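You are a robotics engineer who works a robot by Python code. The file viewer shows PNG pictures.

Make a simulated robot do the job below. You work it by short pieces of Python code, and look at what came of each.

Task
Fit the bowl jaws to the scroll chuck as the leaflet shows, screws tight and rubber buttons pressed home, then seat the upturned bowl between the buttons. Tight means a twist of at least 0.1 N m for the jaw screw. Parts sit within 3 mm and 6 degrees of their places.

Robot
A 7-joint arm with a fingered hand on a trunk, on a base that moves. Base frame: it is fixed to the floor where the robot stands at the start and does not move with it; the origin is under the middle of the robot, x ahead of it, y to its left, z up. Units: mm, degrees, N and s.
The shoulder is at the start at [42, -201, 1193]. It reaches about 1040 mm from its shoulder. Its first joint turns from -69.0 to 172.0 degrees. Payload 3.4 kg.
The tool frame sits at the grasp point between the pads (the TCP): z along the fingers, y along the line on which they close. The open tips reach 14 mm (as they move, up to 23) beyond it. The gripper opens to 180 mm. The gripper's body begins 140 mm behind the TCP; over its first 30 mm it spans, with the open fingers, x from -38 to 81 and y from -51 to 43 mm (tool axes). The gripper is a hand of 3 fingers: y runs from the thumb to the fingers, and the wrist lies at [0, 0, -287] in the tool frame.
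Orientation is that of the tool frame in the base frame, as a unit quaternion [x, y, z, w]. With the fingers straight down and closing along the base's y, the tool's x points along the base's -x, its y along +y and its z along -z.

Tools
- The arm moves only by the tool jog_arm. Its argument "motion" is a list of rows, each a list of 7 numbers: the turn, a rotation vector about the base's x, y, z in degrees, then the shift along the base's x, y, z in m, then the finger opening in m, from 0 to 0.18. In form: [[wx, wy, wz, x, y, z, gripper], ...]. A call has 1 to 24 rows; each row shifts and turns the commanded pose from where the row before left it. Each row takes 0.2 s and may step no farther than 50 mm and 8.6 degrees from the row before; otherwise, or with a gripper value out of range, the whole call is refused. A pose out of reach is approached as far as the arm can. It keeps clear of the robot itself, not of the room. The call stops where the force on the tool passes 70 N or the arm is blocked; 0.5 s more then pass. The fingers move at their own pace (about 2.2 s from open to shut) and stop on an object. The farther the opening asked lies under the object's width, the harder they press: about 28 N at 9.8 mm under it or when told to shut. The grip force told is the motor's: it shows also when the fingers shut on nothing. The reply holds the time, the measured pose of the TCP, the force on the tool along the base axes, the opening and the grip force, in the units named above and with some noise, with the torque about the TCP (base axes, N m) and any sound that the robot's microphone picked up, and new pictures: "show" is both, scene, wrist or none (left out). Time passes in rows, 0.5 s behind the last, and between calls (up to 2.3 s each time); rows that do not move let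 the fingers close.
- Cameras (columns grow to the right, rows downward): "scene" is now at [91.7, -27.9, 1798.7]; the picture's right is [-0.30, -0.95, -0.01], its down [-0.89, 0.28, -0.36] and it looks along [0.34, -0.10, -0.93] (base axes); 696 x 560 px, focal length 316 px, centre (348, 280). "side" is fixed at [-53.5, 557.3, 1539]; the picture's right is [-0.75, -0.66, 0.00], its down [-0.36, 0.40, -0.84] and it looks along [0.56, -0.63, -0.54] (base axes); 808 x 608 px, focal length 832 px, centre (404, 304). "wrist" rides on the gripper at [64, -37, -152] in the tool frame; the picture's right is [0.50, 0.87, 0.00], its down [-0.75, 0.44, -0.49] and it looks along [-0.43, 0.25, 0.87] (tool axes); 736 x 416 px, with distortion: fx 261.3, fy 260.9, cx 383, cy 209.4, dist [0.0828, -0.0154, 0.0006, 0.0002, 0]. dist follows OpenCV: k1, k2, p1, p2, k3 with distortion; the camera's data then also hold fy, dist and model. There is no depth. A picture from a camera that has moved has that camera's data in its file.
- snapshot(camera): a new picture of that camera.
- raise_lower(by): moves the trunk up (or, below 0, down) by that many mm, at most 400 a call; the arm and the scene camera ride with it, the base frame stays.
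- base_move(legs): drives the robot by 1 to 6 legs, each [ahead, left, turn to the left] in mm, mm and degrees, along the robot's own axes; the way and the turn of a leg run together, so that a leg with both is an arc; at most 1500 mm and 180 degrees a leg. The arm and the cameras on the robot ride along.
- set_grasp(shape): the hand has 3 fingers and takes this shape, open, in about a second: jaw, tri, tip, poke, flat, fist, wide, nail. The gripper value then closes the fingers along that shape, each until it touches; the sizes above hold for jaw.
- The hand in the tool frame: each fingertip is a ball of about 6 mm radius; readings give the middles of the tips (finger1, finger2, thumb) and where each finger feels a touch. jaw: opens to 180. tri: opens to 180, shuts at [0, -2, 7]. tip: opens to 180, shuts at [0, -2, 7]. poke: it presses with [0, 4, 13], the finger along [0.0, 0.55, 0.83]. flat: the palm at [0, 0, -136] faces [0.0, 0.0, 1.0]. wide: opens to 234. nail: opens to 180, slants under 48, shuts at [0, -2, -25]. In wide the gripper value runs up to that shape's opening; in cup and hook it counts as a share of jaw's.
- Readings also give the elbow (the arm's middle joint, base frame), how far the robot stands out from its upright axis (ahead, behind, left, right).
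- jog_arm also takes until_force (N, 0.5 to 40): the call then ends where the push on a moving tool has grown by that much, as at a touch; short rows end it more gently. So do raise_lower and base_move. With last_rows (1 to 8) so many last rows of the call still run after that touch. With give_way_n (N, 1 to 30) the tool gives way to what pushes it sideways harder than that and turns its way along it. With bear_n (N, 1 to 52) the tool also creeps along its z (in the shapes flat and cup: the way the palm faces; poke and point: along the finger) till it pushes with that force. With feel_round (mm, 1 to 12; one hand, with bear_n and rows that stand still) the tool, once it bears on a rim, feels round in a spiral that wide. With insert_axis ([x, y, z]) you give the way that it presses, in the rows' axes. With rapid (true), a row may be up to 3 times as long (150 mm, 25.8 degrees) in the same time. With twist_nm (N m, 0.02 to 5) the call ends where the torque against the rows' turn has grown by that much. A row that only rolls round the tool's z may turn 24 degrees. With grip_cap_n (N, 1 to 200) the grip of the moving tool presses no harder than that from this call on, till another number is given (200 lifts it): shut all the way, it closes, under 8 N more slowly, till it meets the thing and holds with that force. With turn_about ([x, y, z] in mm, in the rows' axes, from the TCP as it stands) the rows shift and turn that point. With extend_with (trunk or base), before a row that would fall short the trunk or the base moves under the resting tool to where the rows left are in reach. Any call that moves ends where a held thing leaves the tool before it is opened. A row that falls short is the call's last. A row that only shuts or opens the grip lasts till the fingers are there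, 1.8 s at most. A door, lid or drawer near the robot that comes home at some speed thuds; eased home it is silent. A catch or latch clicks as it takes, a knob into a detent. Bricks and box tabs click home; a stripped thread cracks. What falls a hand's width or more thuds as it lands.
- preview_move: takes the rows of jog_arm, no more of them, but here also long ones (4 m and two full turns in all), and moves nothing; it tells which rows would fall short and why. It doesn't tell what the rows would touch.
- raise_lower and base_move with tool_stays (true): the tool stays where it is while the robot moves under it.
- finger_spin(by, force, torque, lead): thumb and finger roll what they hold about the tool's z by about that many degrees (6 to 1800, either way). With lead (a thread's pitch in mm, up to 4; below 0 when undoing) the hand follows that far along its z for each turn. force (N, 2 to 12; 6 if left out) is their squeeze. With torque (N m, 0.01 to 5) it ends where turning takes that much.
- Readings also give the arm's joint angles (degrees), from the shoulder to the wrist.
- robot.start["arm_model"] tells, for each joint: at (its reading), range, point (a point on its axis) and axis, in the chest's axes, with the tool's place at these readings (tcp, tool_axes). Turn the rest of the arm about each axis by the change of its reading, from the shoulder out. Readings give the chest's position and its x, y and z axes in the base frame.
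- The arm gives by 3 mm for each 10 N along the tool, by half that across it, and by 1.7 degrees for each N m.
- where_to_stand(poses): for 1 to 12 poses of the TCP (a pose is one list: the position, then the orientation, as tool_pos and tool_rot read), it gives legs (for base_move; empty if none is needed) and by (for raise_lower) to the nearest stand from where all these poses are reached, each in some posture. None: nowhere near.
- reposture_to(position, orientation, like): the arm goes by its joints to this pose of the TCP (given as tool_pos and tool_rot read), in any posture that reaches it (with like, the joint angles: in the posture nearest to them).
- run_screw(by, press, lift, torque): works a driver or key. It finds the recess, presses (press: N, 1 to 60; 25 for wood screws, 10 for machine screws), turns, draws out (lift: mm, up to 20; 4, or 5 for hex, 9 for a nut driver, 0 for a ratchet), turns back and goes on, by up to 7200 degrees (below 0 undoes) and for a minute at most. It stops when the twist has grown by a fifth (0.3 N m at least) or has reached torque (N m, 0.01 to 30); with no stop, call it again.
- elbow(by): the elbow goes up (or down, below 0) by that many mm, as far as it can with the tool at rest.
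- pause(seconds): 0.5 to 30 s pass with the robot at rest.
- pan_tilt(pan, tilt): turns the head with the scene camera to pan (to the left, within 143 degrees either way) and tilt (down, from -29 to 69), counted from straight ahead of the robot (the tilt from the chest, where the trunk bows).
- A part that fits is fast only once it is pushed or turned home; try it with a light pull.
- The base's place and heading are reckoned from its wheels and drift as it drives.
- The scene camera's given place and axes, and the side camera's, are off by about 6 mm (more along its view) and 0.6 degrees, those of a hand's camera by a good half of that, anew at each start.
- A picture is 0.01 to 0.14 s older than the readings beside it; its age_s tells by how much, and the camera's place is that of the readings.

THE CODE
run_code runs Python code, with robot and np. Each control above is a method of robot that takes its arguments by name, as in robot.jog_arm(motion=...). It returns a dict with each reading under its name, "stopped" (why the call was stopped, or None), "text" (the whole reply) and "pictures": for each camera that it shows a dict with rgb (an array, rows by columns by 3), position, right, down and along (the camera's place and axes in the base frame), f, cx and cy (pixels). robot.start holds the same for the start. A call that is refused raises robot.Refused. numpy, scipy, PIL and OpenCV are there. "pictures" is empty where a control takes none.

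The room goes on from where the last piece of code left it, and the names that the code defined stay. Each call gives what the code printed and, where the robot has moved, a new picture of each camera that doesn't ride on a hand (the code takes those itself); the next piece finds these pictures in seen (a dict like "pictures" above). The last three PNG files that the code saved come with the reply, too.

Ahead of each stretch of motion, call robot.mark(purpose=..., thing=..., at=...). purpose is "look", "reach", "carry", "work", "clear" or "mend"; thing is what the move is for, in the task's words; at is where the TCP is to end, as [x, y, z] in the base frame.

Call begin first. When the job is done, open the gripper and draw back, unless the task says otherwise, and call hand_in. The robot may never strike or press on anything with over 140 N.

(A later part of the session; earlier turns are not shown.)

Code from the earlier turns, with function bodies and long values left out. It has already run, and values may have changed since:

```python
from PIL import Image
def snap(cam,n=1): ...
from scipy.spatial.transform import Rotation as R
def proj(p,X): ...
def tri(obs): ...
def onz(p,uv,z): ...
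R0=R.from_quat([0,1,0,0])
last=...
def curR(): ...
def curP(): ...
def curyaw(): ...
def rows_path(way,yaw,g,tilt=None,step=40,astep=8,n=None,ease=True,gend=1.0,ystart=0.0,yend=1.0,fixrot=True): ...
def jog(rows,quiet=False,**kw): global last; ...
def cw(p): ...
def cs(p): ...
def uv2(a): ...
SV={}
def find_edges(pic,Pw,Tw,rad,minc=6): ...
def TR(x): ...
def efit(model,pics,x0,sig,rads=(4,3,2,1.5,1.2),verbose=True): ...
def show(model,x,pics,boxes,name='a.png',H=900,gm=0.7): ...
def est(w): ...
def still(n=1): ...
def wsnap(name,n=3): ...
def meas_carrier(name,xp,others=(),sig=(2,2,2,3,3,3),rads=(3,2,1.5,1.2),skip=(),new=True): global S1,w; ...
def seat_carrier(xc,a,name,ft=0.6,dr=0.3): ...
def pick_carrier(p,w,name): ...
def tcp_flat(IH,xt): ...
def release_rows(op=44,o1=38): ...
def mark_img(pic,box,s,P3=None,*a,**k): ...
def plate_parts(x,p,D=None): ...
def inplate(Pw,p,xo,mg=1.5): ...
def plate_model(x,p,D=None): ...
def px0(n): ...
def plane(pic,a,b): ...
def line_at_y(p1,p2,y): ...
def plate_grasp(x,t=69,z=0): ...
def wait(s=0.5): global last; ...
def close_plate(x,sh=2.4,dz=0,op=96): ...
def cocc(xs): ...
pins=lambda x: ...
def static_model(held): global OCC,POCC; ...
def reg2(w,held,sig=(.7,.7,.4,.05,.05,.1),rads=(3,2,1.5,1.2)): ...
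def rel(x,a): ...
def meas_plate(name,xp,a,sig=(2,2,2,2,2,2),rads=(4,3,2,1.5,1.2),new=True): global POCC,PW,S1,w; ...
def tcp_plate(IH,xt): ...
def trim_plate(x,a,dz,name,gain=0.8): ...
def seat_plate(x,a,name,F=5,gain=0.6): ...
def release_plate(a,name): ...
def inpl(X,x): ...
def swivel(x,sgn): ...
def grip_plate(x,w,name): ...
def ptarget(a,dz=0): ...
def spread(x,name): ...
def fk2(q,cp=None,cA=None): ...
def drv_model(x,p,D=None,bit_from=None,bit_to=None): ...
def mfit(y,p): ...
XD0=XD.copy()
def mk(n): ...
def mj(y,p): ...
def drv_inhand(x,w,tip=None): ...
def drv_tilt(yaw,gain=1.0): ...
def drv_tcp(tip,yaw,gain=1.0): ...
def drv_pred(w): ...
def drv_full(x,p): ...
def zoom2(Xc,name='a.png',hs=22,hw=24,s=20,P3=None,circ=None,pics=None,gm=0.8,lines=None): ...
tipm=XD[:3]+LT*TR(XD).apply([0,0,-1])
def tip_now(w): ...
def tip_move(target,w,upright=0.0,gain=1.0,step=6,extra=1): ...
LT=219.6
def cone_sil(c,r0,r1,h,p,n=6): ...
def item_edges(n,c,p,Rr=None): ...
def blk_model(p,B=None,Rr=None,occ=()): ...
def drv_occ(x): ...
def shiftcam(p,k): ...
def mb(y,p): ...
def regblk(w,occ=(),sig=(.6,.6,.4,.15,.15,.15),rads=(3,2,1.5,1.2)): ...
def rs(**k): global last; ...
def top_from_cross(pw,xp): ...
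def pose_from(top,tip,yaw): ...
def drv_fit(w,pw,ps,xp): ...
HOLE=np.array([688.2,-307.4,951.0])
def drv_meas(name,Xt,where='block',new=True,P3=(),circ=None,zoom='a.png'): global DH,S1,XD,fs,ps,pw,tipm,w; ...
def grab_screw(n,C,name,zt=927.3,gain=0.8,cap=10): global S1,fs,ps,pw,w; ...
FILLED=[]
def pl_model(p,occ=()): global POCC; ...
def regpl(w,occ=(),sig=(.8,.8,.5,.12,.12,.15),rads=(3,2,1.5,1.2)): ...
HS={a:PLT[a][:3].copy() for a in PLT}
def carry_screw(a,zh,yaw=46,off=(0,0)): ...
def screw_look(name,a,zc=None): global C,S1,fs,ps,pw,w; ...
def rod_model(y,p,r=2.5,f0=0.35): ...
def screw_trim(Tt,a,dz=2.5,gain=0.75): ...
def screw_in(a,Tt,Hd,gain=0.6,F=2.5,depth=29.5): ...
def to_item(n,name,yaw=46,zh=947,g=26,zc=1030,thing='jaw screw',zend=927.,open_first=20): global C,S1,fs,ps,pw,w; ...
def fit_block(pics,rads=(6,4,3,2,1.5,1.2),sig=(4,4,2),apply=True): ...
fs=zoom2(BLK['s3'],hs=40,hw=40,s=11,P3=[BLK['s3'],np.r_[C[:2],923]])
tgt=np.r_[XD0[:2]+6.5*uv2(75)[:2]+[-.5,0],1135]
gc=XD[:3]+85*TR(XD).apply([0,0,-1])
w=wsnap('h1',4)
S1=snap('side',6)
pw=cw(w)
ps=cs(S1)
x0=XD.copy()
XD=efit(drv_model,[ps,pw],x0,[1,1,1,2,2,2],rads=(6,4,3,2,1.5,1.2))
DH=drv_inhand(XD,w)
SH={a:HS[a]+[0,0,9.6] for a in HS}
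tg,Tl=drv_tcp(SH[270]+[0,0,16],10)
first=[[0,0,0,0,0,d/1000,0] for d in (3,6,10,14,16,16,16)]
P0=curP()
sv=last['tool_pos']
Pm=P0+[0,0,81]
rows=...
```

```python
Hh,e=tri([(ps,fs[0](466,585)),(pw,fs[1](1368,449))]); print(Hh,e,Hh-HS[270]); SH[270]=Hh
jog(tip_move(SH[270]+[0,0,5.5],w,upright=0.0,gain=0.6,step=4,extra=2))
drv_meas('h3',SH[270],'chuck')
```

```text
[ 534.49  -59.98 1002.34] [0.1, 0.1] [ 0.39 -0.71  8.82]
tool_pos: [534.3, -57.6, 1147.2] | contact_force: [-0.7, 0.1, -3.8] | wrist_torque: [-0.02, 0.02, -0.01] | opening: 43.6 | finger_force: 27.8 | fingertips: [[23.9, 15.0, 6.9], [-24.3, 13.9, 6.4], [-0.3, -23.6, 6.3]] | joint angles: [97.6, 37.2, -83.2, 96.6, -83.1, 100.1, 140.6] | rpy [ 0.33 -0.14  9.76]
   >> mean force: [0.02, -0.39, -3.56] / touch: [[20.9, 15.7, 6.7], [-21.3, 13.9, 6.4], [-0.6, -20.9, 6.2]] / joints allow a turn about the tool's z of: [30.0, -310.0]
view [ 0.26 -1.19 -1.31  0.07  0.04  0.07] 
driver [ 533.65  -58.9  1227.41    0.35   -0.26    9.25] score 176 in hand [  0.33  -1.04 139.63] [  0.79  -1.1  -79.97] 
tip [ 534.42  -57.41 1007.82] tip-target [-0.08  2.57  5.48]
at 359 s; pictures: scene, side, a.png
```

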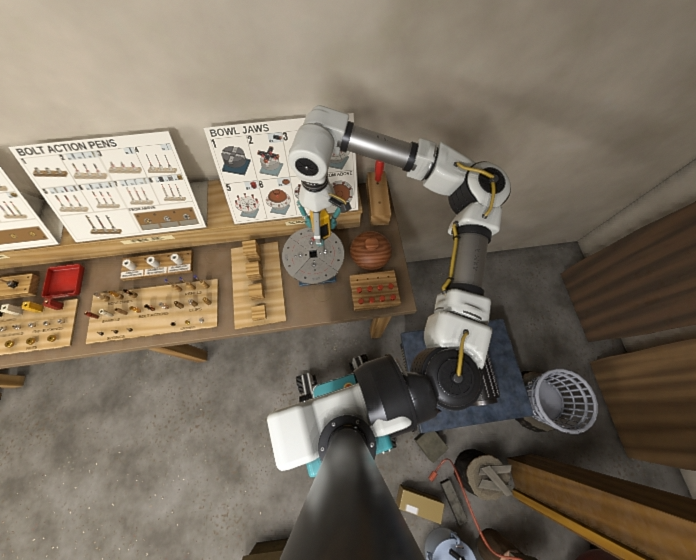

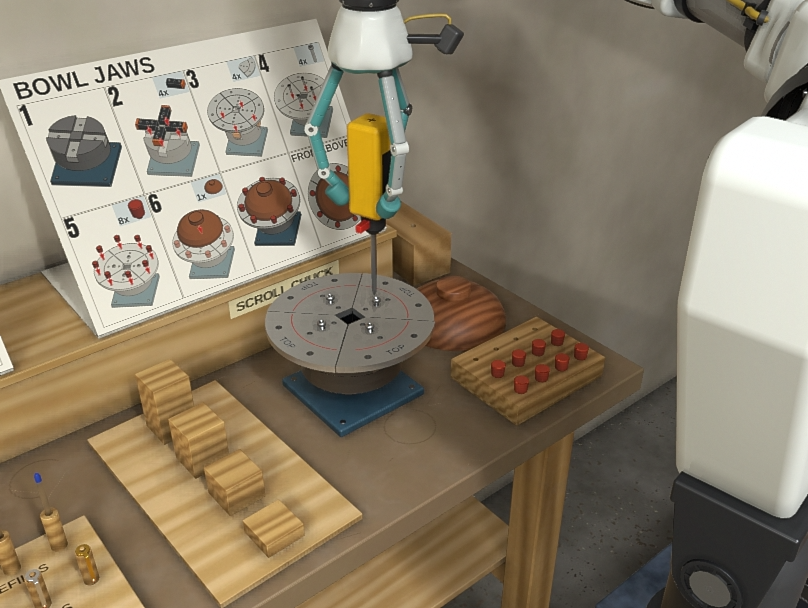

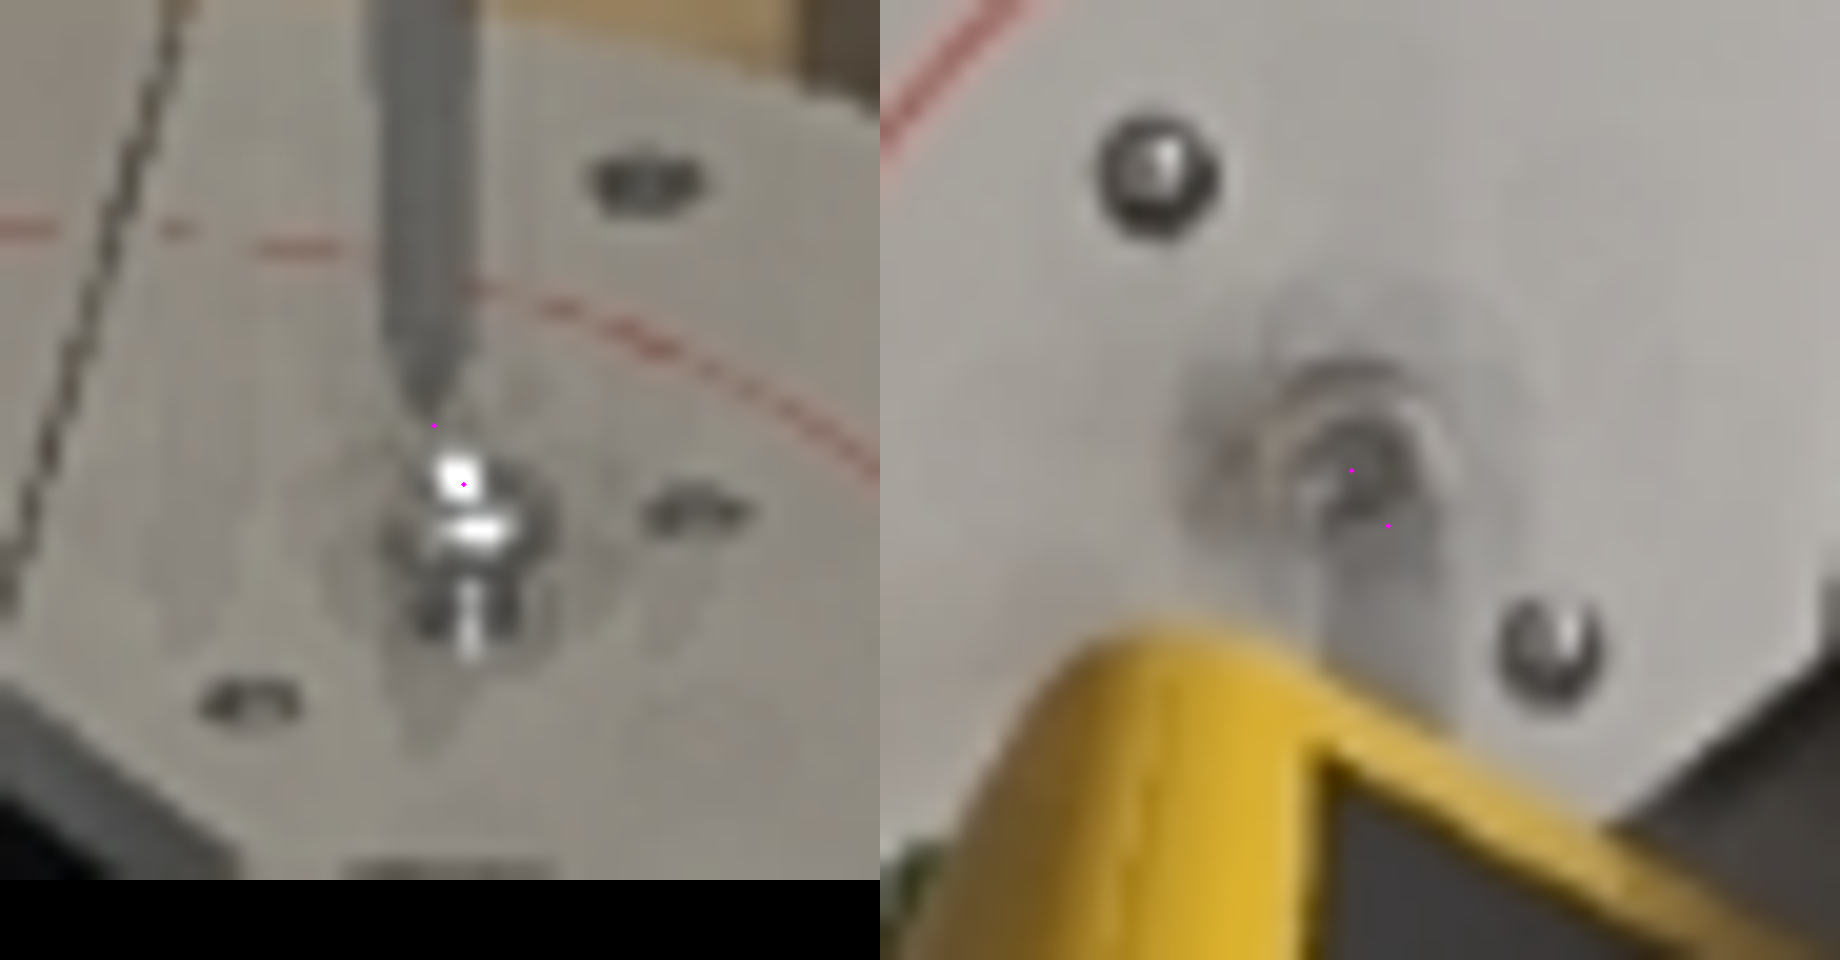

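```python
jog(tip_move(SH[270]+[0,0,4.5],w,upright=0.0,gain=0.72,step=4,extra=2))
drv_meas('h4',SH[270],'chuck')
```

```text
tool_pos: [534.2, -58.4, 1145.5] | contact_force: [-0.1, 0.1, -3.8] | wrist_torque: [-0.03, 0.01, 0.0] | opening: 43.6 | finger_force: 27.6 | fingertips: [[23.9, 15.0, 6.9], [-24.3, 13.9, 6.4], [0.0, -25.3, 6.3]] | joint angles: [97.5, 37.4, -83.2, 96.6, -83.2, 100.1, 140.4] | rpy [ 0.33 -0.14  9.76]
   >> mean force: [0.32, -0.21, -3.34] / touch: [[20.8, 14.7, 6.6], [-21.3, 14.2, 7.3], [0.1, -20.9, 6.3]] / joints allow a turn about the tool's z of: [30.0, -310.0]
view [ 0.23 -0.43 -0.34  0.04  0.07  0.03] 
driver [ 534.12  -59.53 1226.02    0.23   -0.22    9.45] score 171 in hand [  0.16  -1.04 139.1 ] [  0.44  -0.66 -80.5 ] 
tip [ 534.79  -58.51 1006.43] tip-target [0.29 1.46 4.08]
at 360 s; pictures: scene, side, a.png
```

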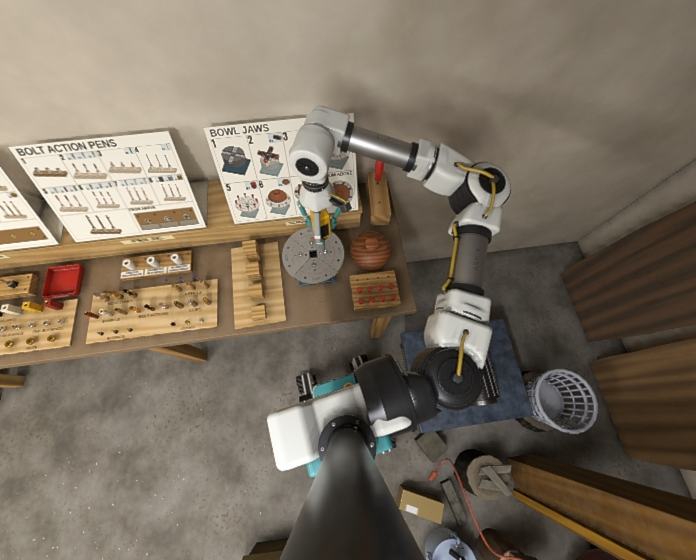

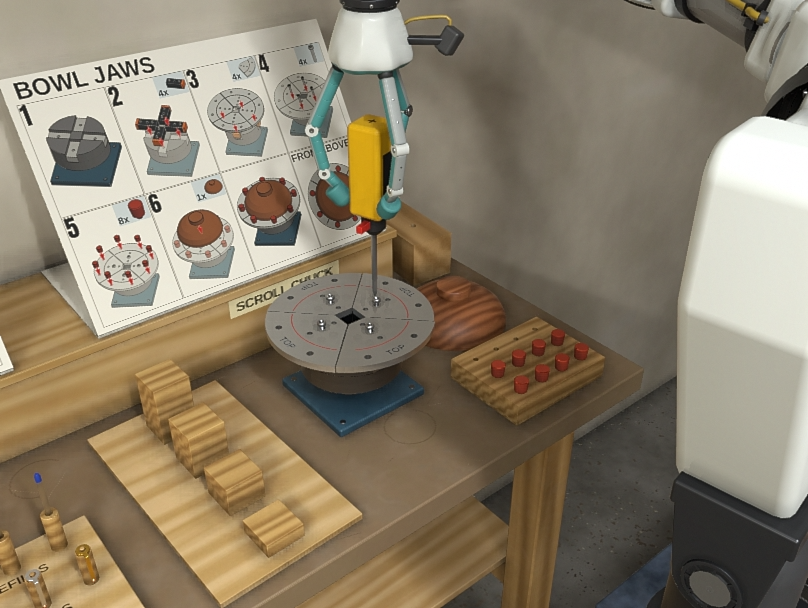

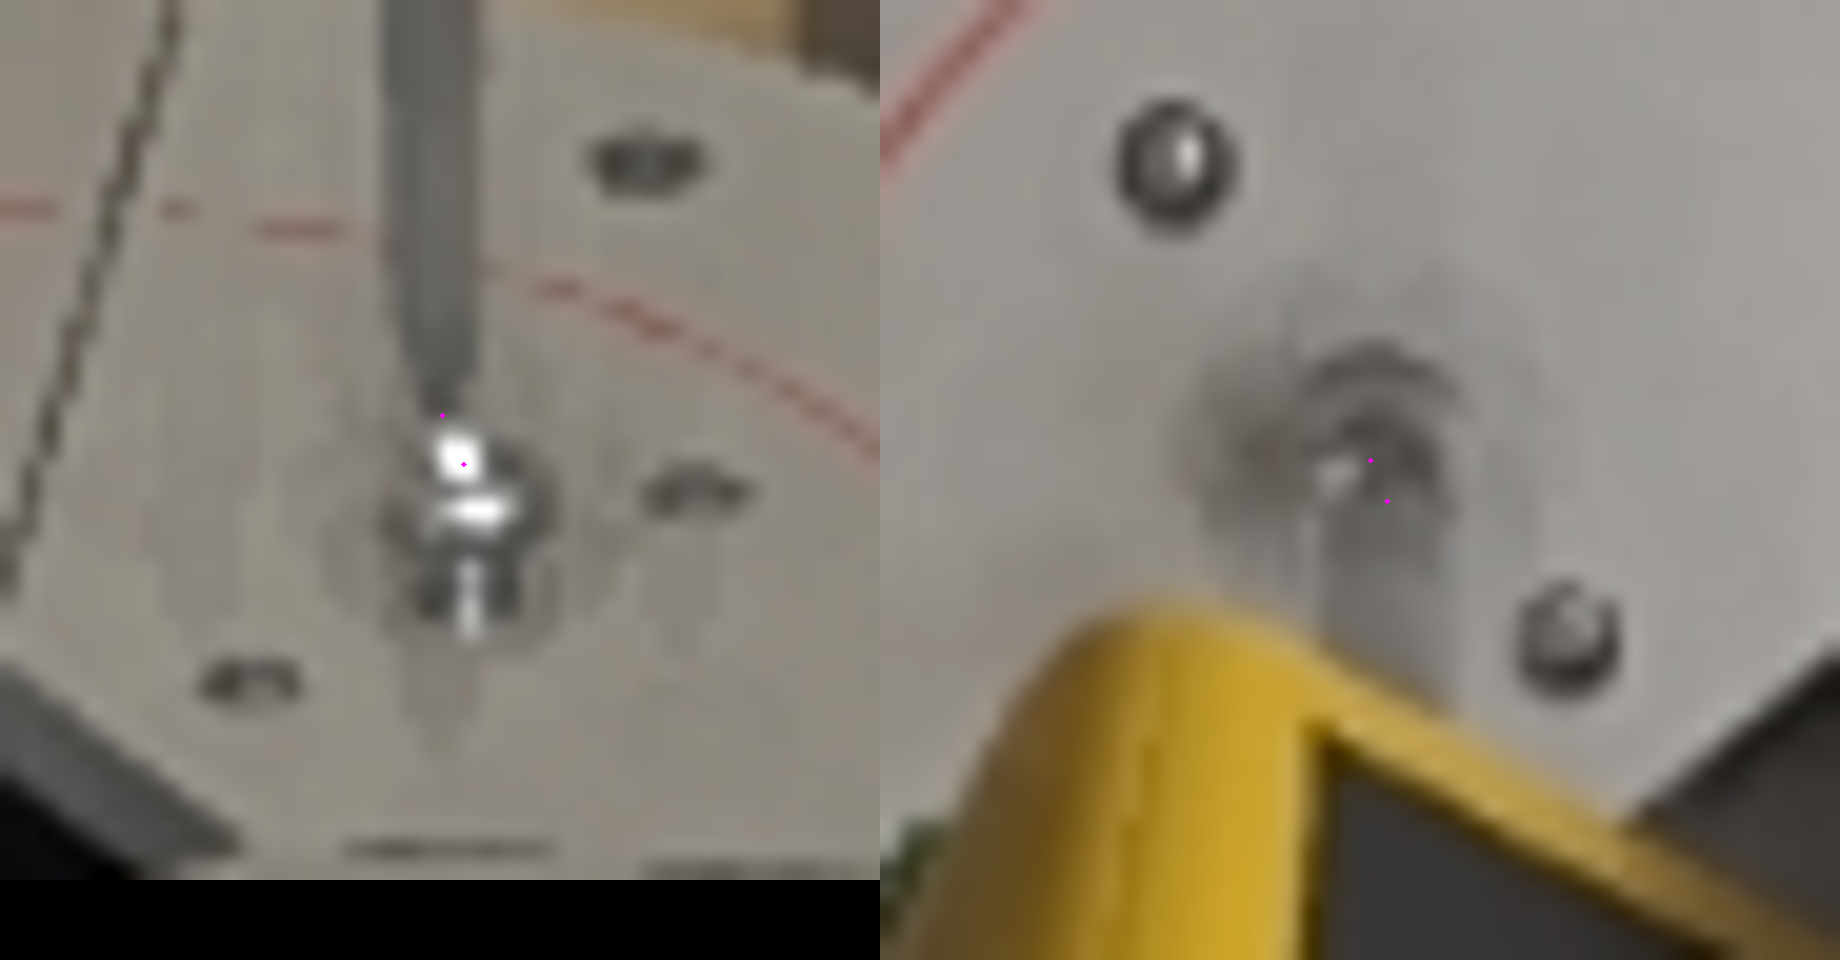

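```python
robot.mark(purpose='work',thing='right jaw screw, driven tight',at=[float(curP()[0]),float(curP()[1]),1135.])
jog([[0,0,0,-.0003,-.0012,0,0]],quiet=True)
r=rs(by=3600,press=15,lift=6)
drv_meas('h5',HS[270]+[0,0,3.7],'chuck')
```

```text
clock: 396.5
tool_pos: [547.5, -59.0, 1125.0]
tool_rot: [-0.085, 0.996, 0.013, 0.012]
contact_force: [1.2, 2.1, -4.4]
wrist_torque: [0.05, -0.29, -0.02]
opening: 30.7
finger_force: 28.5
shape: jaw
fingertips: [[17.4, -22.5, -3.2], [-1.0, 24.9, 2.5], [-0.1, -11.1, 0.8]]
touch: [[15.2, -18.4, -2.4], [0.9, 22.9, 2.3], [2.5, -9.6, 1.0]]
joint angles: [95.1, 38.2, -82.9, 96.2, -85.7, 97.5, 138.7]
elbow: [383.0, -380.9, 1352.8]
trunk travel left (down, up): [-430.0, 112.0]
robot x, y, heading: [39.4, 33.9, -0.1]
stands out: [609.0, 287.0, 267.0, 494.0]
chest position: [47.3, 30.2, 1324.5]
chest axes: [[0.9999, 0.0003, -0.0115], [-0.0003, 1.0, 0.0036], [0.0115, -0.0036, 0.9999]]
head pan, tilt: [-17.4, 68.8]
turned: 0.0
stopped: it turns freely and follows no thread
view [ 0.89 -0.83 -0.9   0.17  0.03  0.1 ] 
driver [ 545.63  -66.17 1206.63    7.54    1.42    8.26] score 46 in hand [ 11.74  19.29 136.71] [  1.35  -4.46 -81.36] 
tip [536.09 -38.44 988.99] tip-target [ 1.99 20.83 -8.23]
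at 397 s; pictures: scene, side, a.png
```

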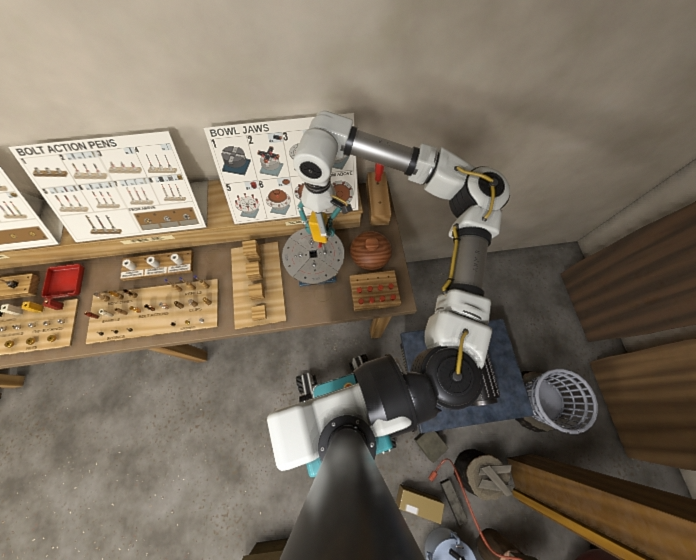

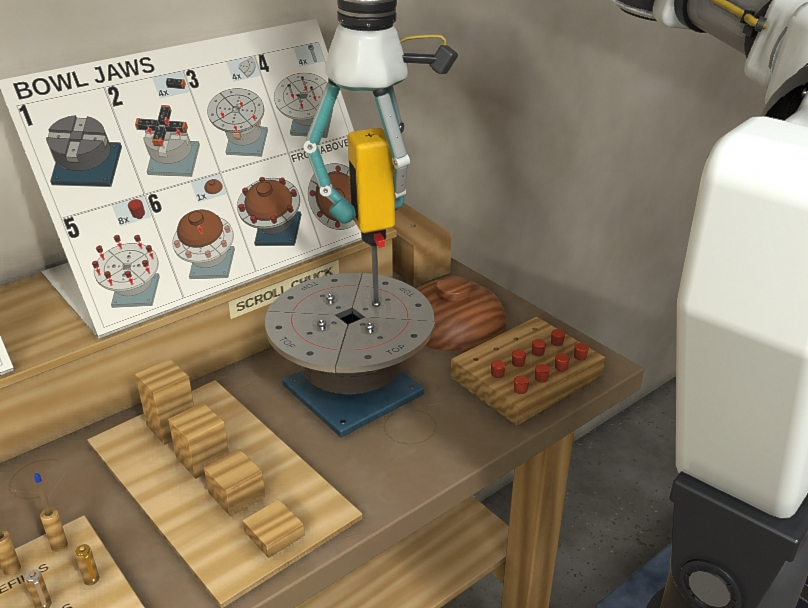

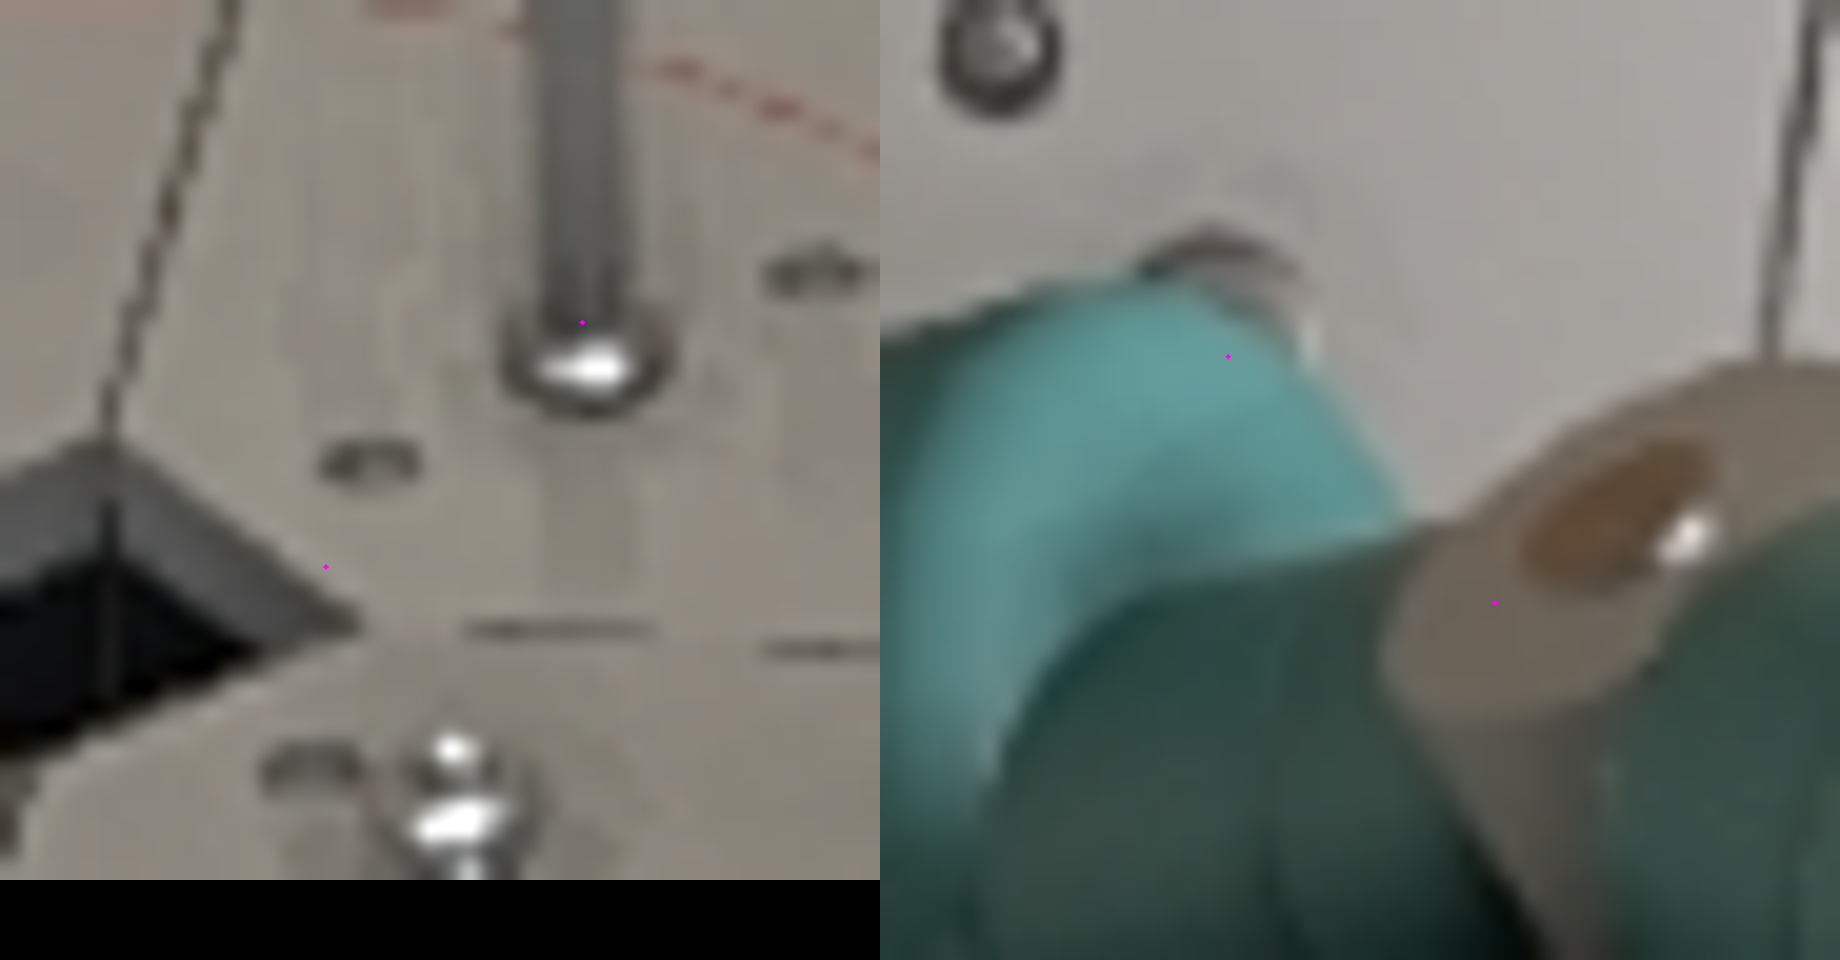

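```python
S1=snap('side',10); ps=cs(S1); w=wsnap('h6',6); pw,k=regpl(w); print(k)
mark_img(ps,(290,60,450,320),4,None,'a.png',gamma=.8)
Image.fromarray(w['rgb']).resize((1472,832),Image.BICUBIC).save('b.png')
SC=snap('scene',8); mark_img(SC,(280,170,360,280),9,None,'c.png',gamma=.8);
```

```text
[ 0.78 -1.1  -0.99  0.22  0.    0.13]
at 397 s; pictures: a.png, b.png, c.png
```

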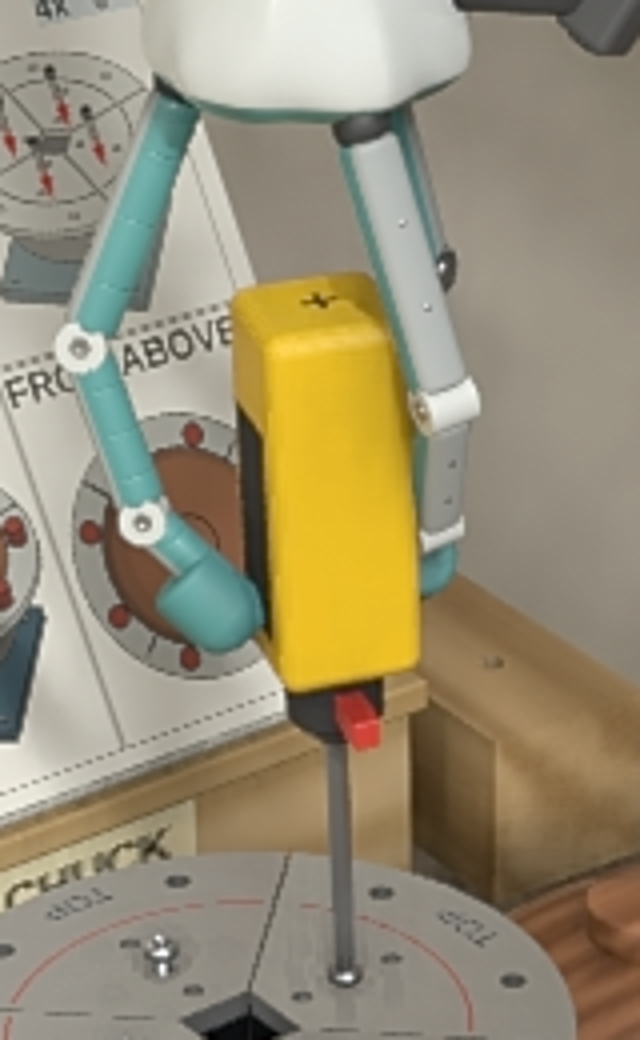

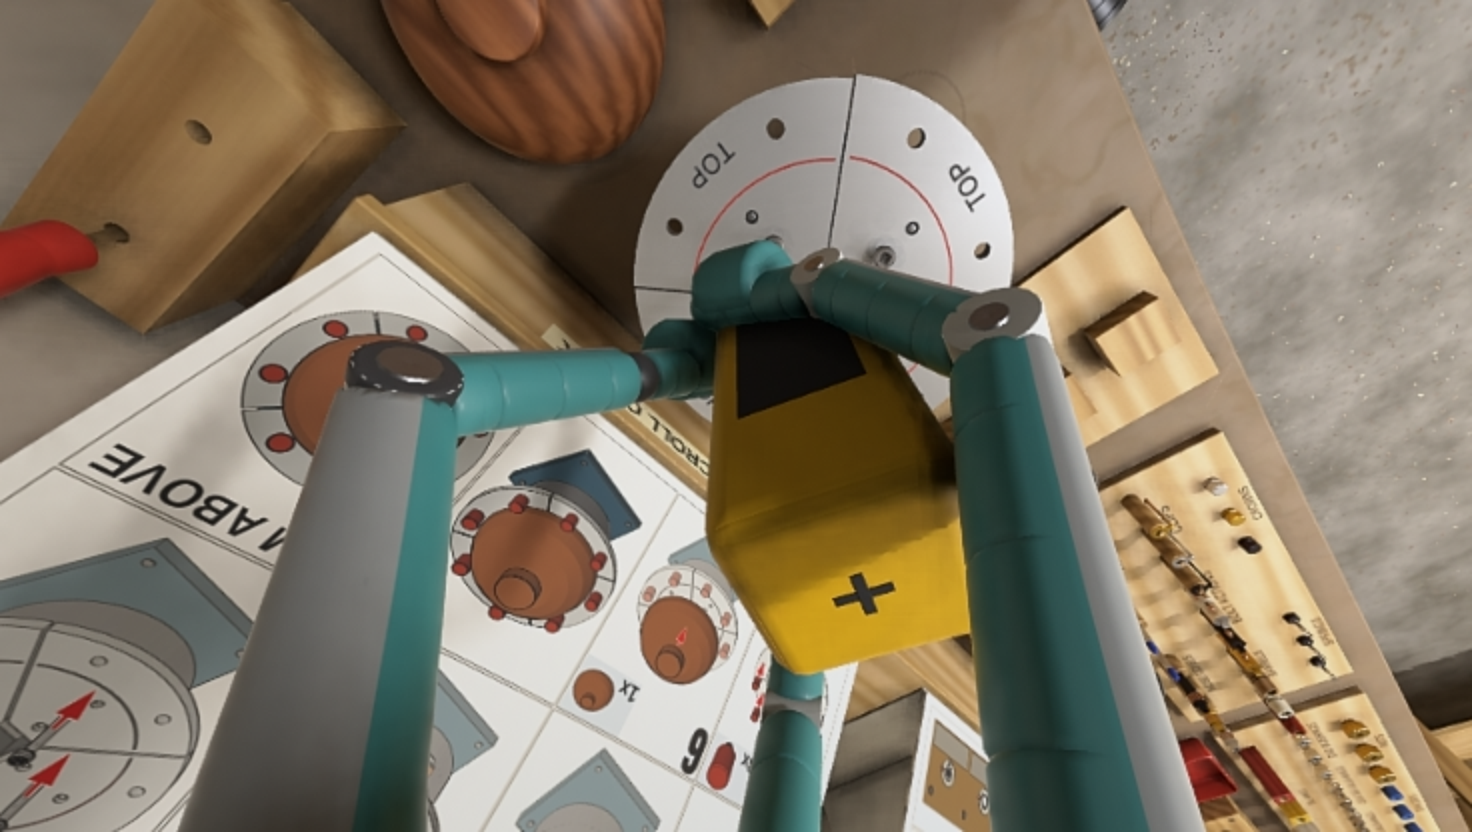

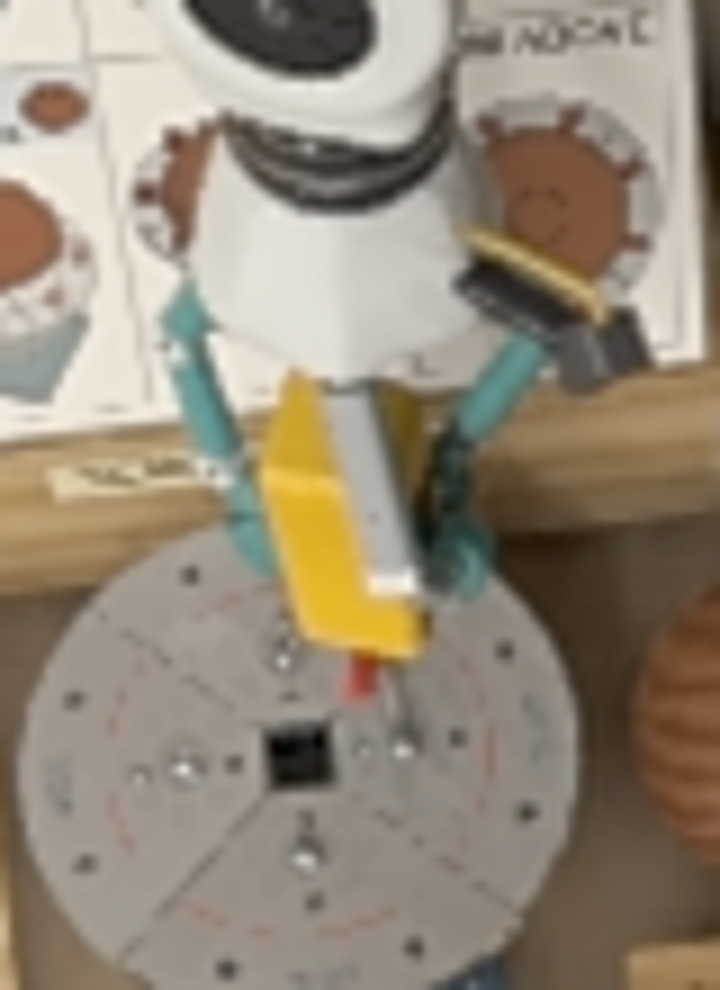

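```python
tip0=HS[270]+[0,0,0.8]
top=onz(pw,(864/2,593/2),tip0[2]+219); print(top)
def drv_nb(x,p):
    P_,T_,v=drv_full(x,p)
    if p.get('dist') is not None: v=v.copy(); v[-28:]=False
    return P_,T_,v
best=[]
for yw in (52,58,64):
    x=efit(drv_nb,[ps,pw],pose_from(top,tip0,yw),[1,1,1,.3,.3,4],rads=(5,4,3,2,1.5,1.2)); best.append(x)
XD=best[1]; show(drv_nb,XD,[ps,pw],[35,60],'a.png',H=800)
Cc=est(w)+k[:3]
for t_,f_ in zip(last['touch'],last['fingertips']):
    print('touch in driver frame',TR(XD).inv().apply(Cc+curR().apply(t_)-XD[:3]),'tip',TR(XD).inv().apply(Cc+curR().apply(f_)-XD[:3]))
print('TCP in driver frame',TR(XD).inv().apply(Cc-XD[:3]),curyaw(),(curR()*R0.inv()).as_euler('xyz',degrees=True))
```

```text
[ 530.01  -50.98 1213.33]
fit [ 529.89  -51.45 1213.55   -2.35    1.42   59.97] sd [0.09 0.1  0.08 0.1  0.06 0.32] n [104, 48] med 0.23199999999999998
fit [ 529.9   -51.45 1213.55   -2.35    1.43   59.98] sd [0.09 0.1  0.08 0.1  0.06 0.32] n [104, 47] med 0.23199999999999998
fit [ 529.91  -51.43 1213.54   -2.35    1.44   60.01] sd [0.09 0.1  0.08 0.1  0.06 0.31] n [105, 47] med 0.22799999999999998
touch in driver frame [-20.04 -17.27 -88.82] tip [-24.63 -18.22 -88.33]
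touch in driver frame [ 21.05  -1.73 -90.5 ] tip [ 23.81  -1.91 -90.55]
touch in driver frame [ -4.97 -21.29 -91.47] tip [ -4.47 -24.26 -91.35]
TCP in driver frame [  3.93 -17.12 -89.78] 9.737887158155221 [ 1.37 -1.5   9.74]
at 397 s; pictures: a.png
```

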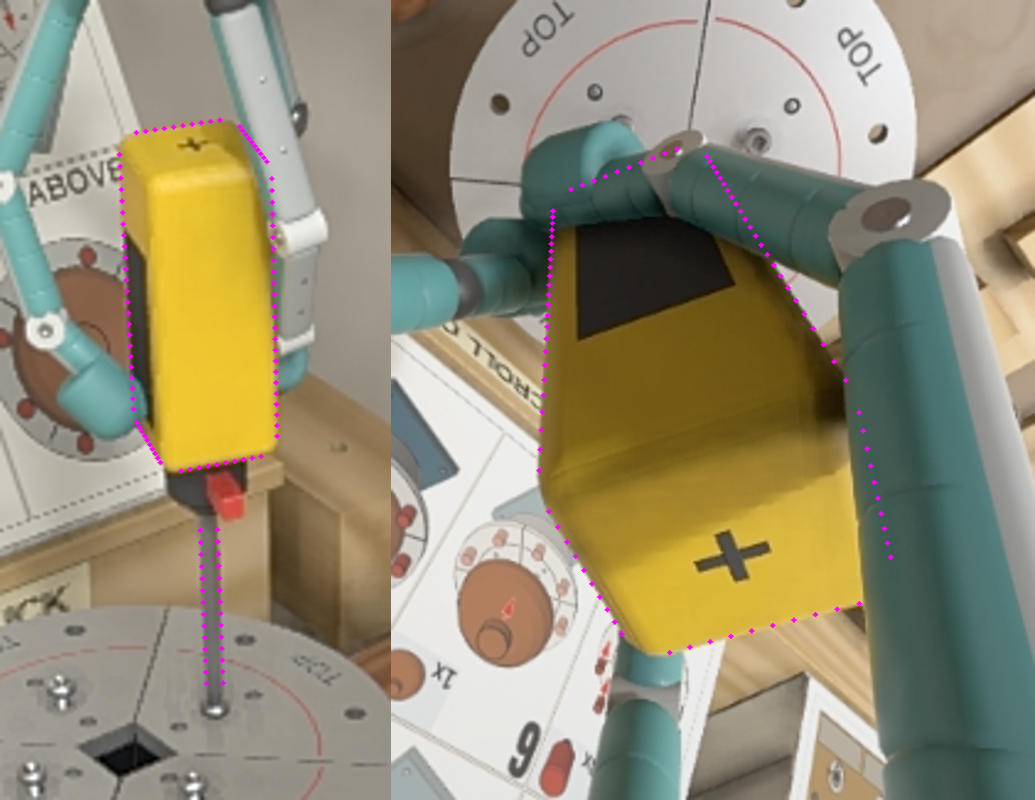

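```python
DH=drv_inhand(XD,w)
def drv_fit(w,pw,ps,xp,model=None):
    model=model or drv_full
    top=top_from_cross(pw,xp); tip=xp[:3]+LT*TR(xp).apply([0,0,-1]); yaw=xp[5]
    g=xp[:3]+88*TR(xp).apply([0,0,-1]); best=None
    for x0,rads in ((pose_from(top,tip,yaw),(4,3,2,1.5,1.2)),(pose_from(top,g,yaw),(6,4,3,2,1.5,1.2)),(pose_from(top,g,yaw),(12,9,6,4,3,2,1.5,1.2))):
        x=efit(model,[ps,pw],x0,[1,1,1,2,2,3],rads=rads,verbose=False); sc=0
        for p in (ps,pw):
            P_,T_,v=model(x,p); q,nn,ok=find_edges(p,P_,T_,1.2); d=np.abs(((proj(p,P_)-q)*nn).sum(1)); sc+=((d<0.7)&ok&v).sum()
        if best is None or sc>best[0]: best=(sc,x)
    return best[1],best[0]
def contacts():
    Cc=est(w)
    print('touches in driver frame',[TR(XD).inv().apply(Cc+curR().apply(t_)-XD[:3]).round(1).tolist() for t_ in last['touch'] if t_ is not None and len(t_)==3],'rel yaw',round(XD[5]-curyaw(),1))
robot.mark(purpose='mend',thing='electric screwdriver, back to its stand to regrip',at=[700.,-300.,1020.])
jog([[0,0,0,.0015,0,0,0],[0,0,0,.0015,0,.001,0],[0,0,0,0,0,.003,0],[0,0,0,0,0,.005,0],[0,0,0,0,0,.006,0],[0,0,0,0,0,.005,0]])
w=wsnap('h7',4); S1=snap('side',8); ps=cs(S1); pw,k=regpl(w)
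XD,sc=drv_fit(w,pw,ps,drv_pred(w),drv_nb); DH=drv_inhand(XD,w); print(XD,sc,tip_now(w)); contacts()
show(drv_nb,XD,[ps,pw],[35,60],'a.png',H=800)
```

```text
tool_pos: [550.4, -59.4, 1146.3] | contact_force: [-0.1, -0.4, -4.0] | wrist_torque: [-0.01, -0.05, -0.02] | opening: 29.6 | finger_force: 28.3 | fingertips: [[14.6, -23.6, -2.4], [0.0, 24.4, 3.3], [0.2, -10.3, 1.2]] | joint angles: [96.6, 37.4, -82.2, 94.3, -84.3, 99.6, 137.9] | rpy [ 1.18 -1.02  9.86]
   >> touch: [[15.0, -19.5, -4.0], [1.7, 23.6, 1.5], [2.2, -9.1, 0.9]] / joints allow a turn about the tool's z of: [30.0, -310.0]
[ 535.66  -49.   1234.42   -1.18    4.83   62.67] 131 [ 531.16  -67.48 1015.64]
touches in driver frame [[-19.6, -16.3, -87.0], [23.0, -0.8, -87.5], [-3.2, -20.2, -90.2]] rel yaw 52.8
at 398 s; pictures: scene, side, a.png
```

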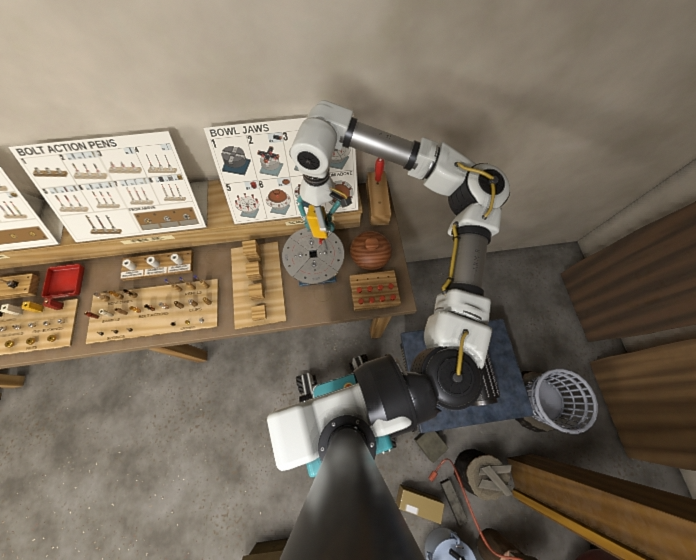

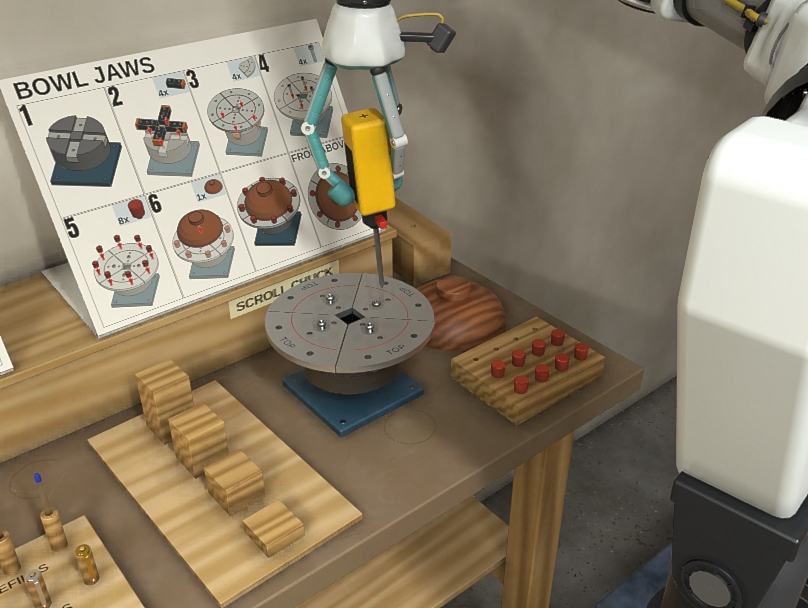

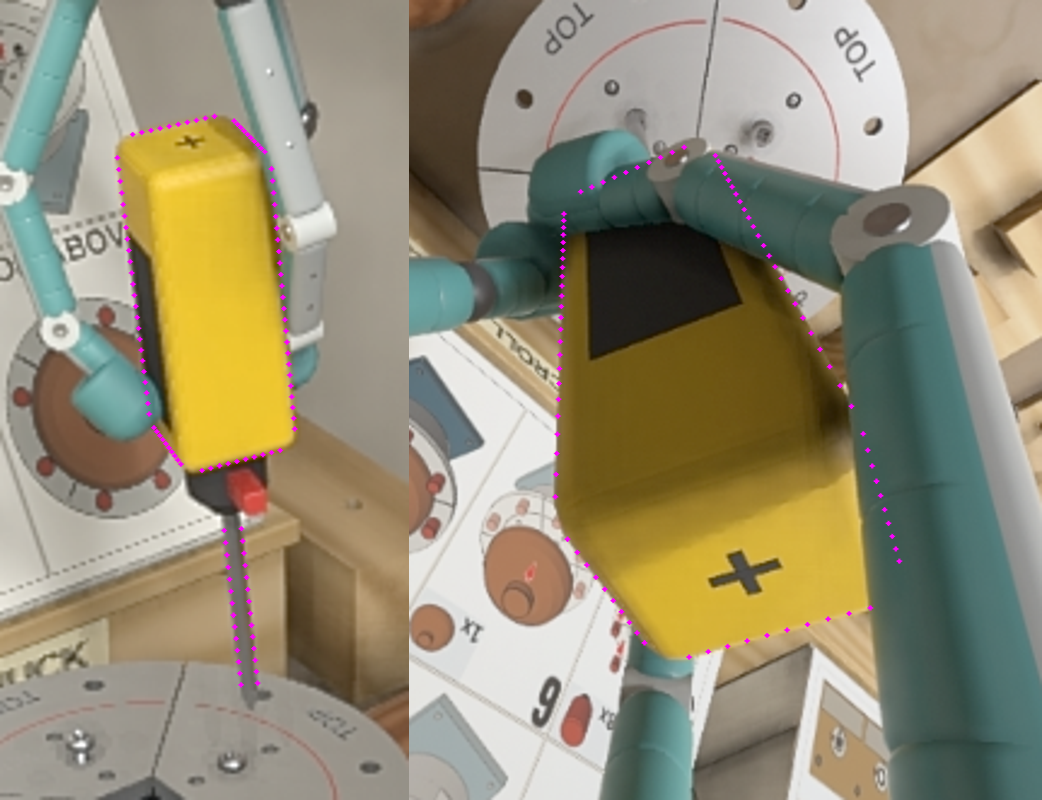

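```python
tg,Tl=drv_tcp(HOLE+[0,0,12],0); print(tg,Tl.as_rotvec(degrees=True))
P0=curP()
rows=rows_path([P0+[4,-14,6],[600,-215,1150],[665,-290,1128],tg+[-8,5,10],tg],0,0,tilt=Tl,step=22,astep=3,ystart=0.05,yend=0.8)
print(len(rows)); jog(rows+still(1))
def drv_meas2(name,Xt,model=drv_nb):
    global w,S1,pw,ps,XD,DH,tipm,fs
    w=wsnap(name,4); S1=snap('side',8); SV[name]=S1; ps=cs(S1); pw=cw(w)
    XD,sc=drv_fit(w,pw,ps,drv_pred(w),model); DH=drv_inhand(XD,w); tipm=tip_now(w); print('driver',XD,'score',sc,'tip',tipm,'tip-target',tipm-Xt); contacts()
    fs=zoom2((tipm+Xt)/2,'a.png',P3=[tipm,Xt]); show(model,XD,[ps,pw],[35,60],'b.png',H=700)
drv_meas2('h8',HOLE)
```

```text
[ 704.48 -313.14 1094.36] [ 5.72 -3.    0.  ]
17
tool_pos: [705.5, -314.5, 1094.6] | contact_force: [-0.7, 0.0, -3.9] | wrist_torque: [-0.05, -0.04, -0.01] | opening: 28.9 | finger_force: 28.7 | fingertips: [[14.6, -23.6, -2.4], [0.0, 24.4, 3.3], [0.2, -10.3, 1.2]] | joint angles: [91.0, 47.8, -81.0, 58.1, -90.1, 94.1, 100.5] | rpy [ 5.63 -2.98 -0.15]
   >> touch: [[15.1, -20.8, -4.0], [2.0, 22.5, 1.6], [1.8, -8.1, 0.7]] / joints allow a turn about the tool's z of: [70.0, -270.0]
driver [ 688.67 -306.51 1184.02   -0.14    0.76   53.55] score 125 tip [ 687.36 -309.17  964.44] tip-target [-0.84 -1.77 13.44]
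touches in driver frame [[-21.3, -18.4, -88.4], [21.7, -3.1, -88.5], [-2.7, -21.5, -90.9]] rel yaw 53.7
at 402 s; pictures: scene, side, a.png, b.png
```

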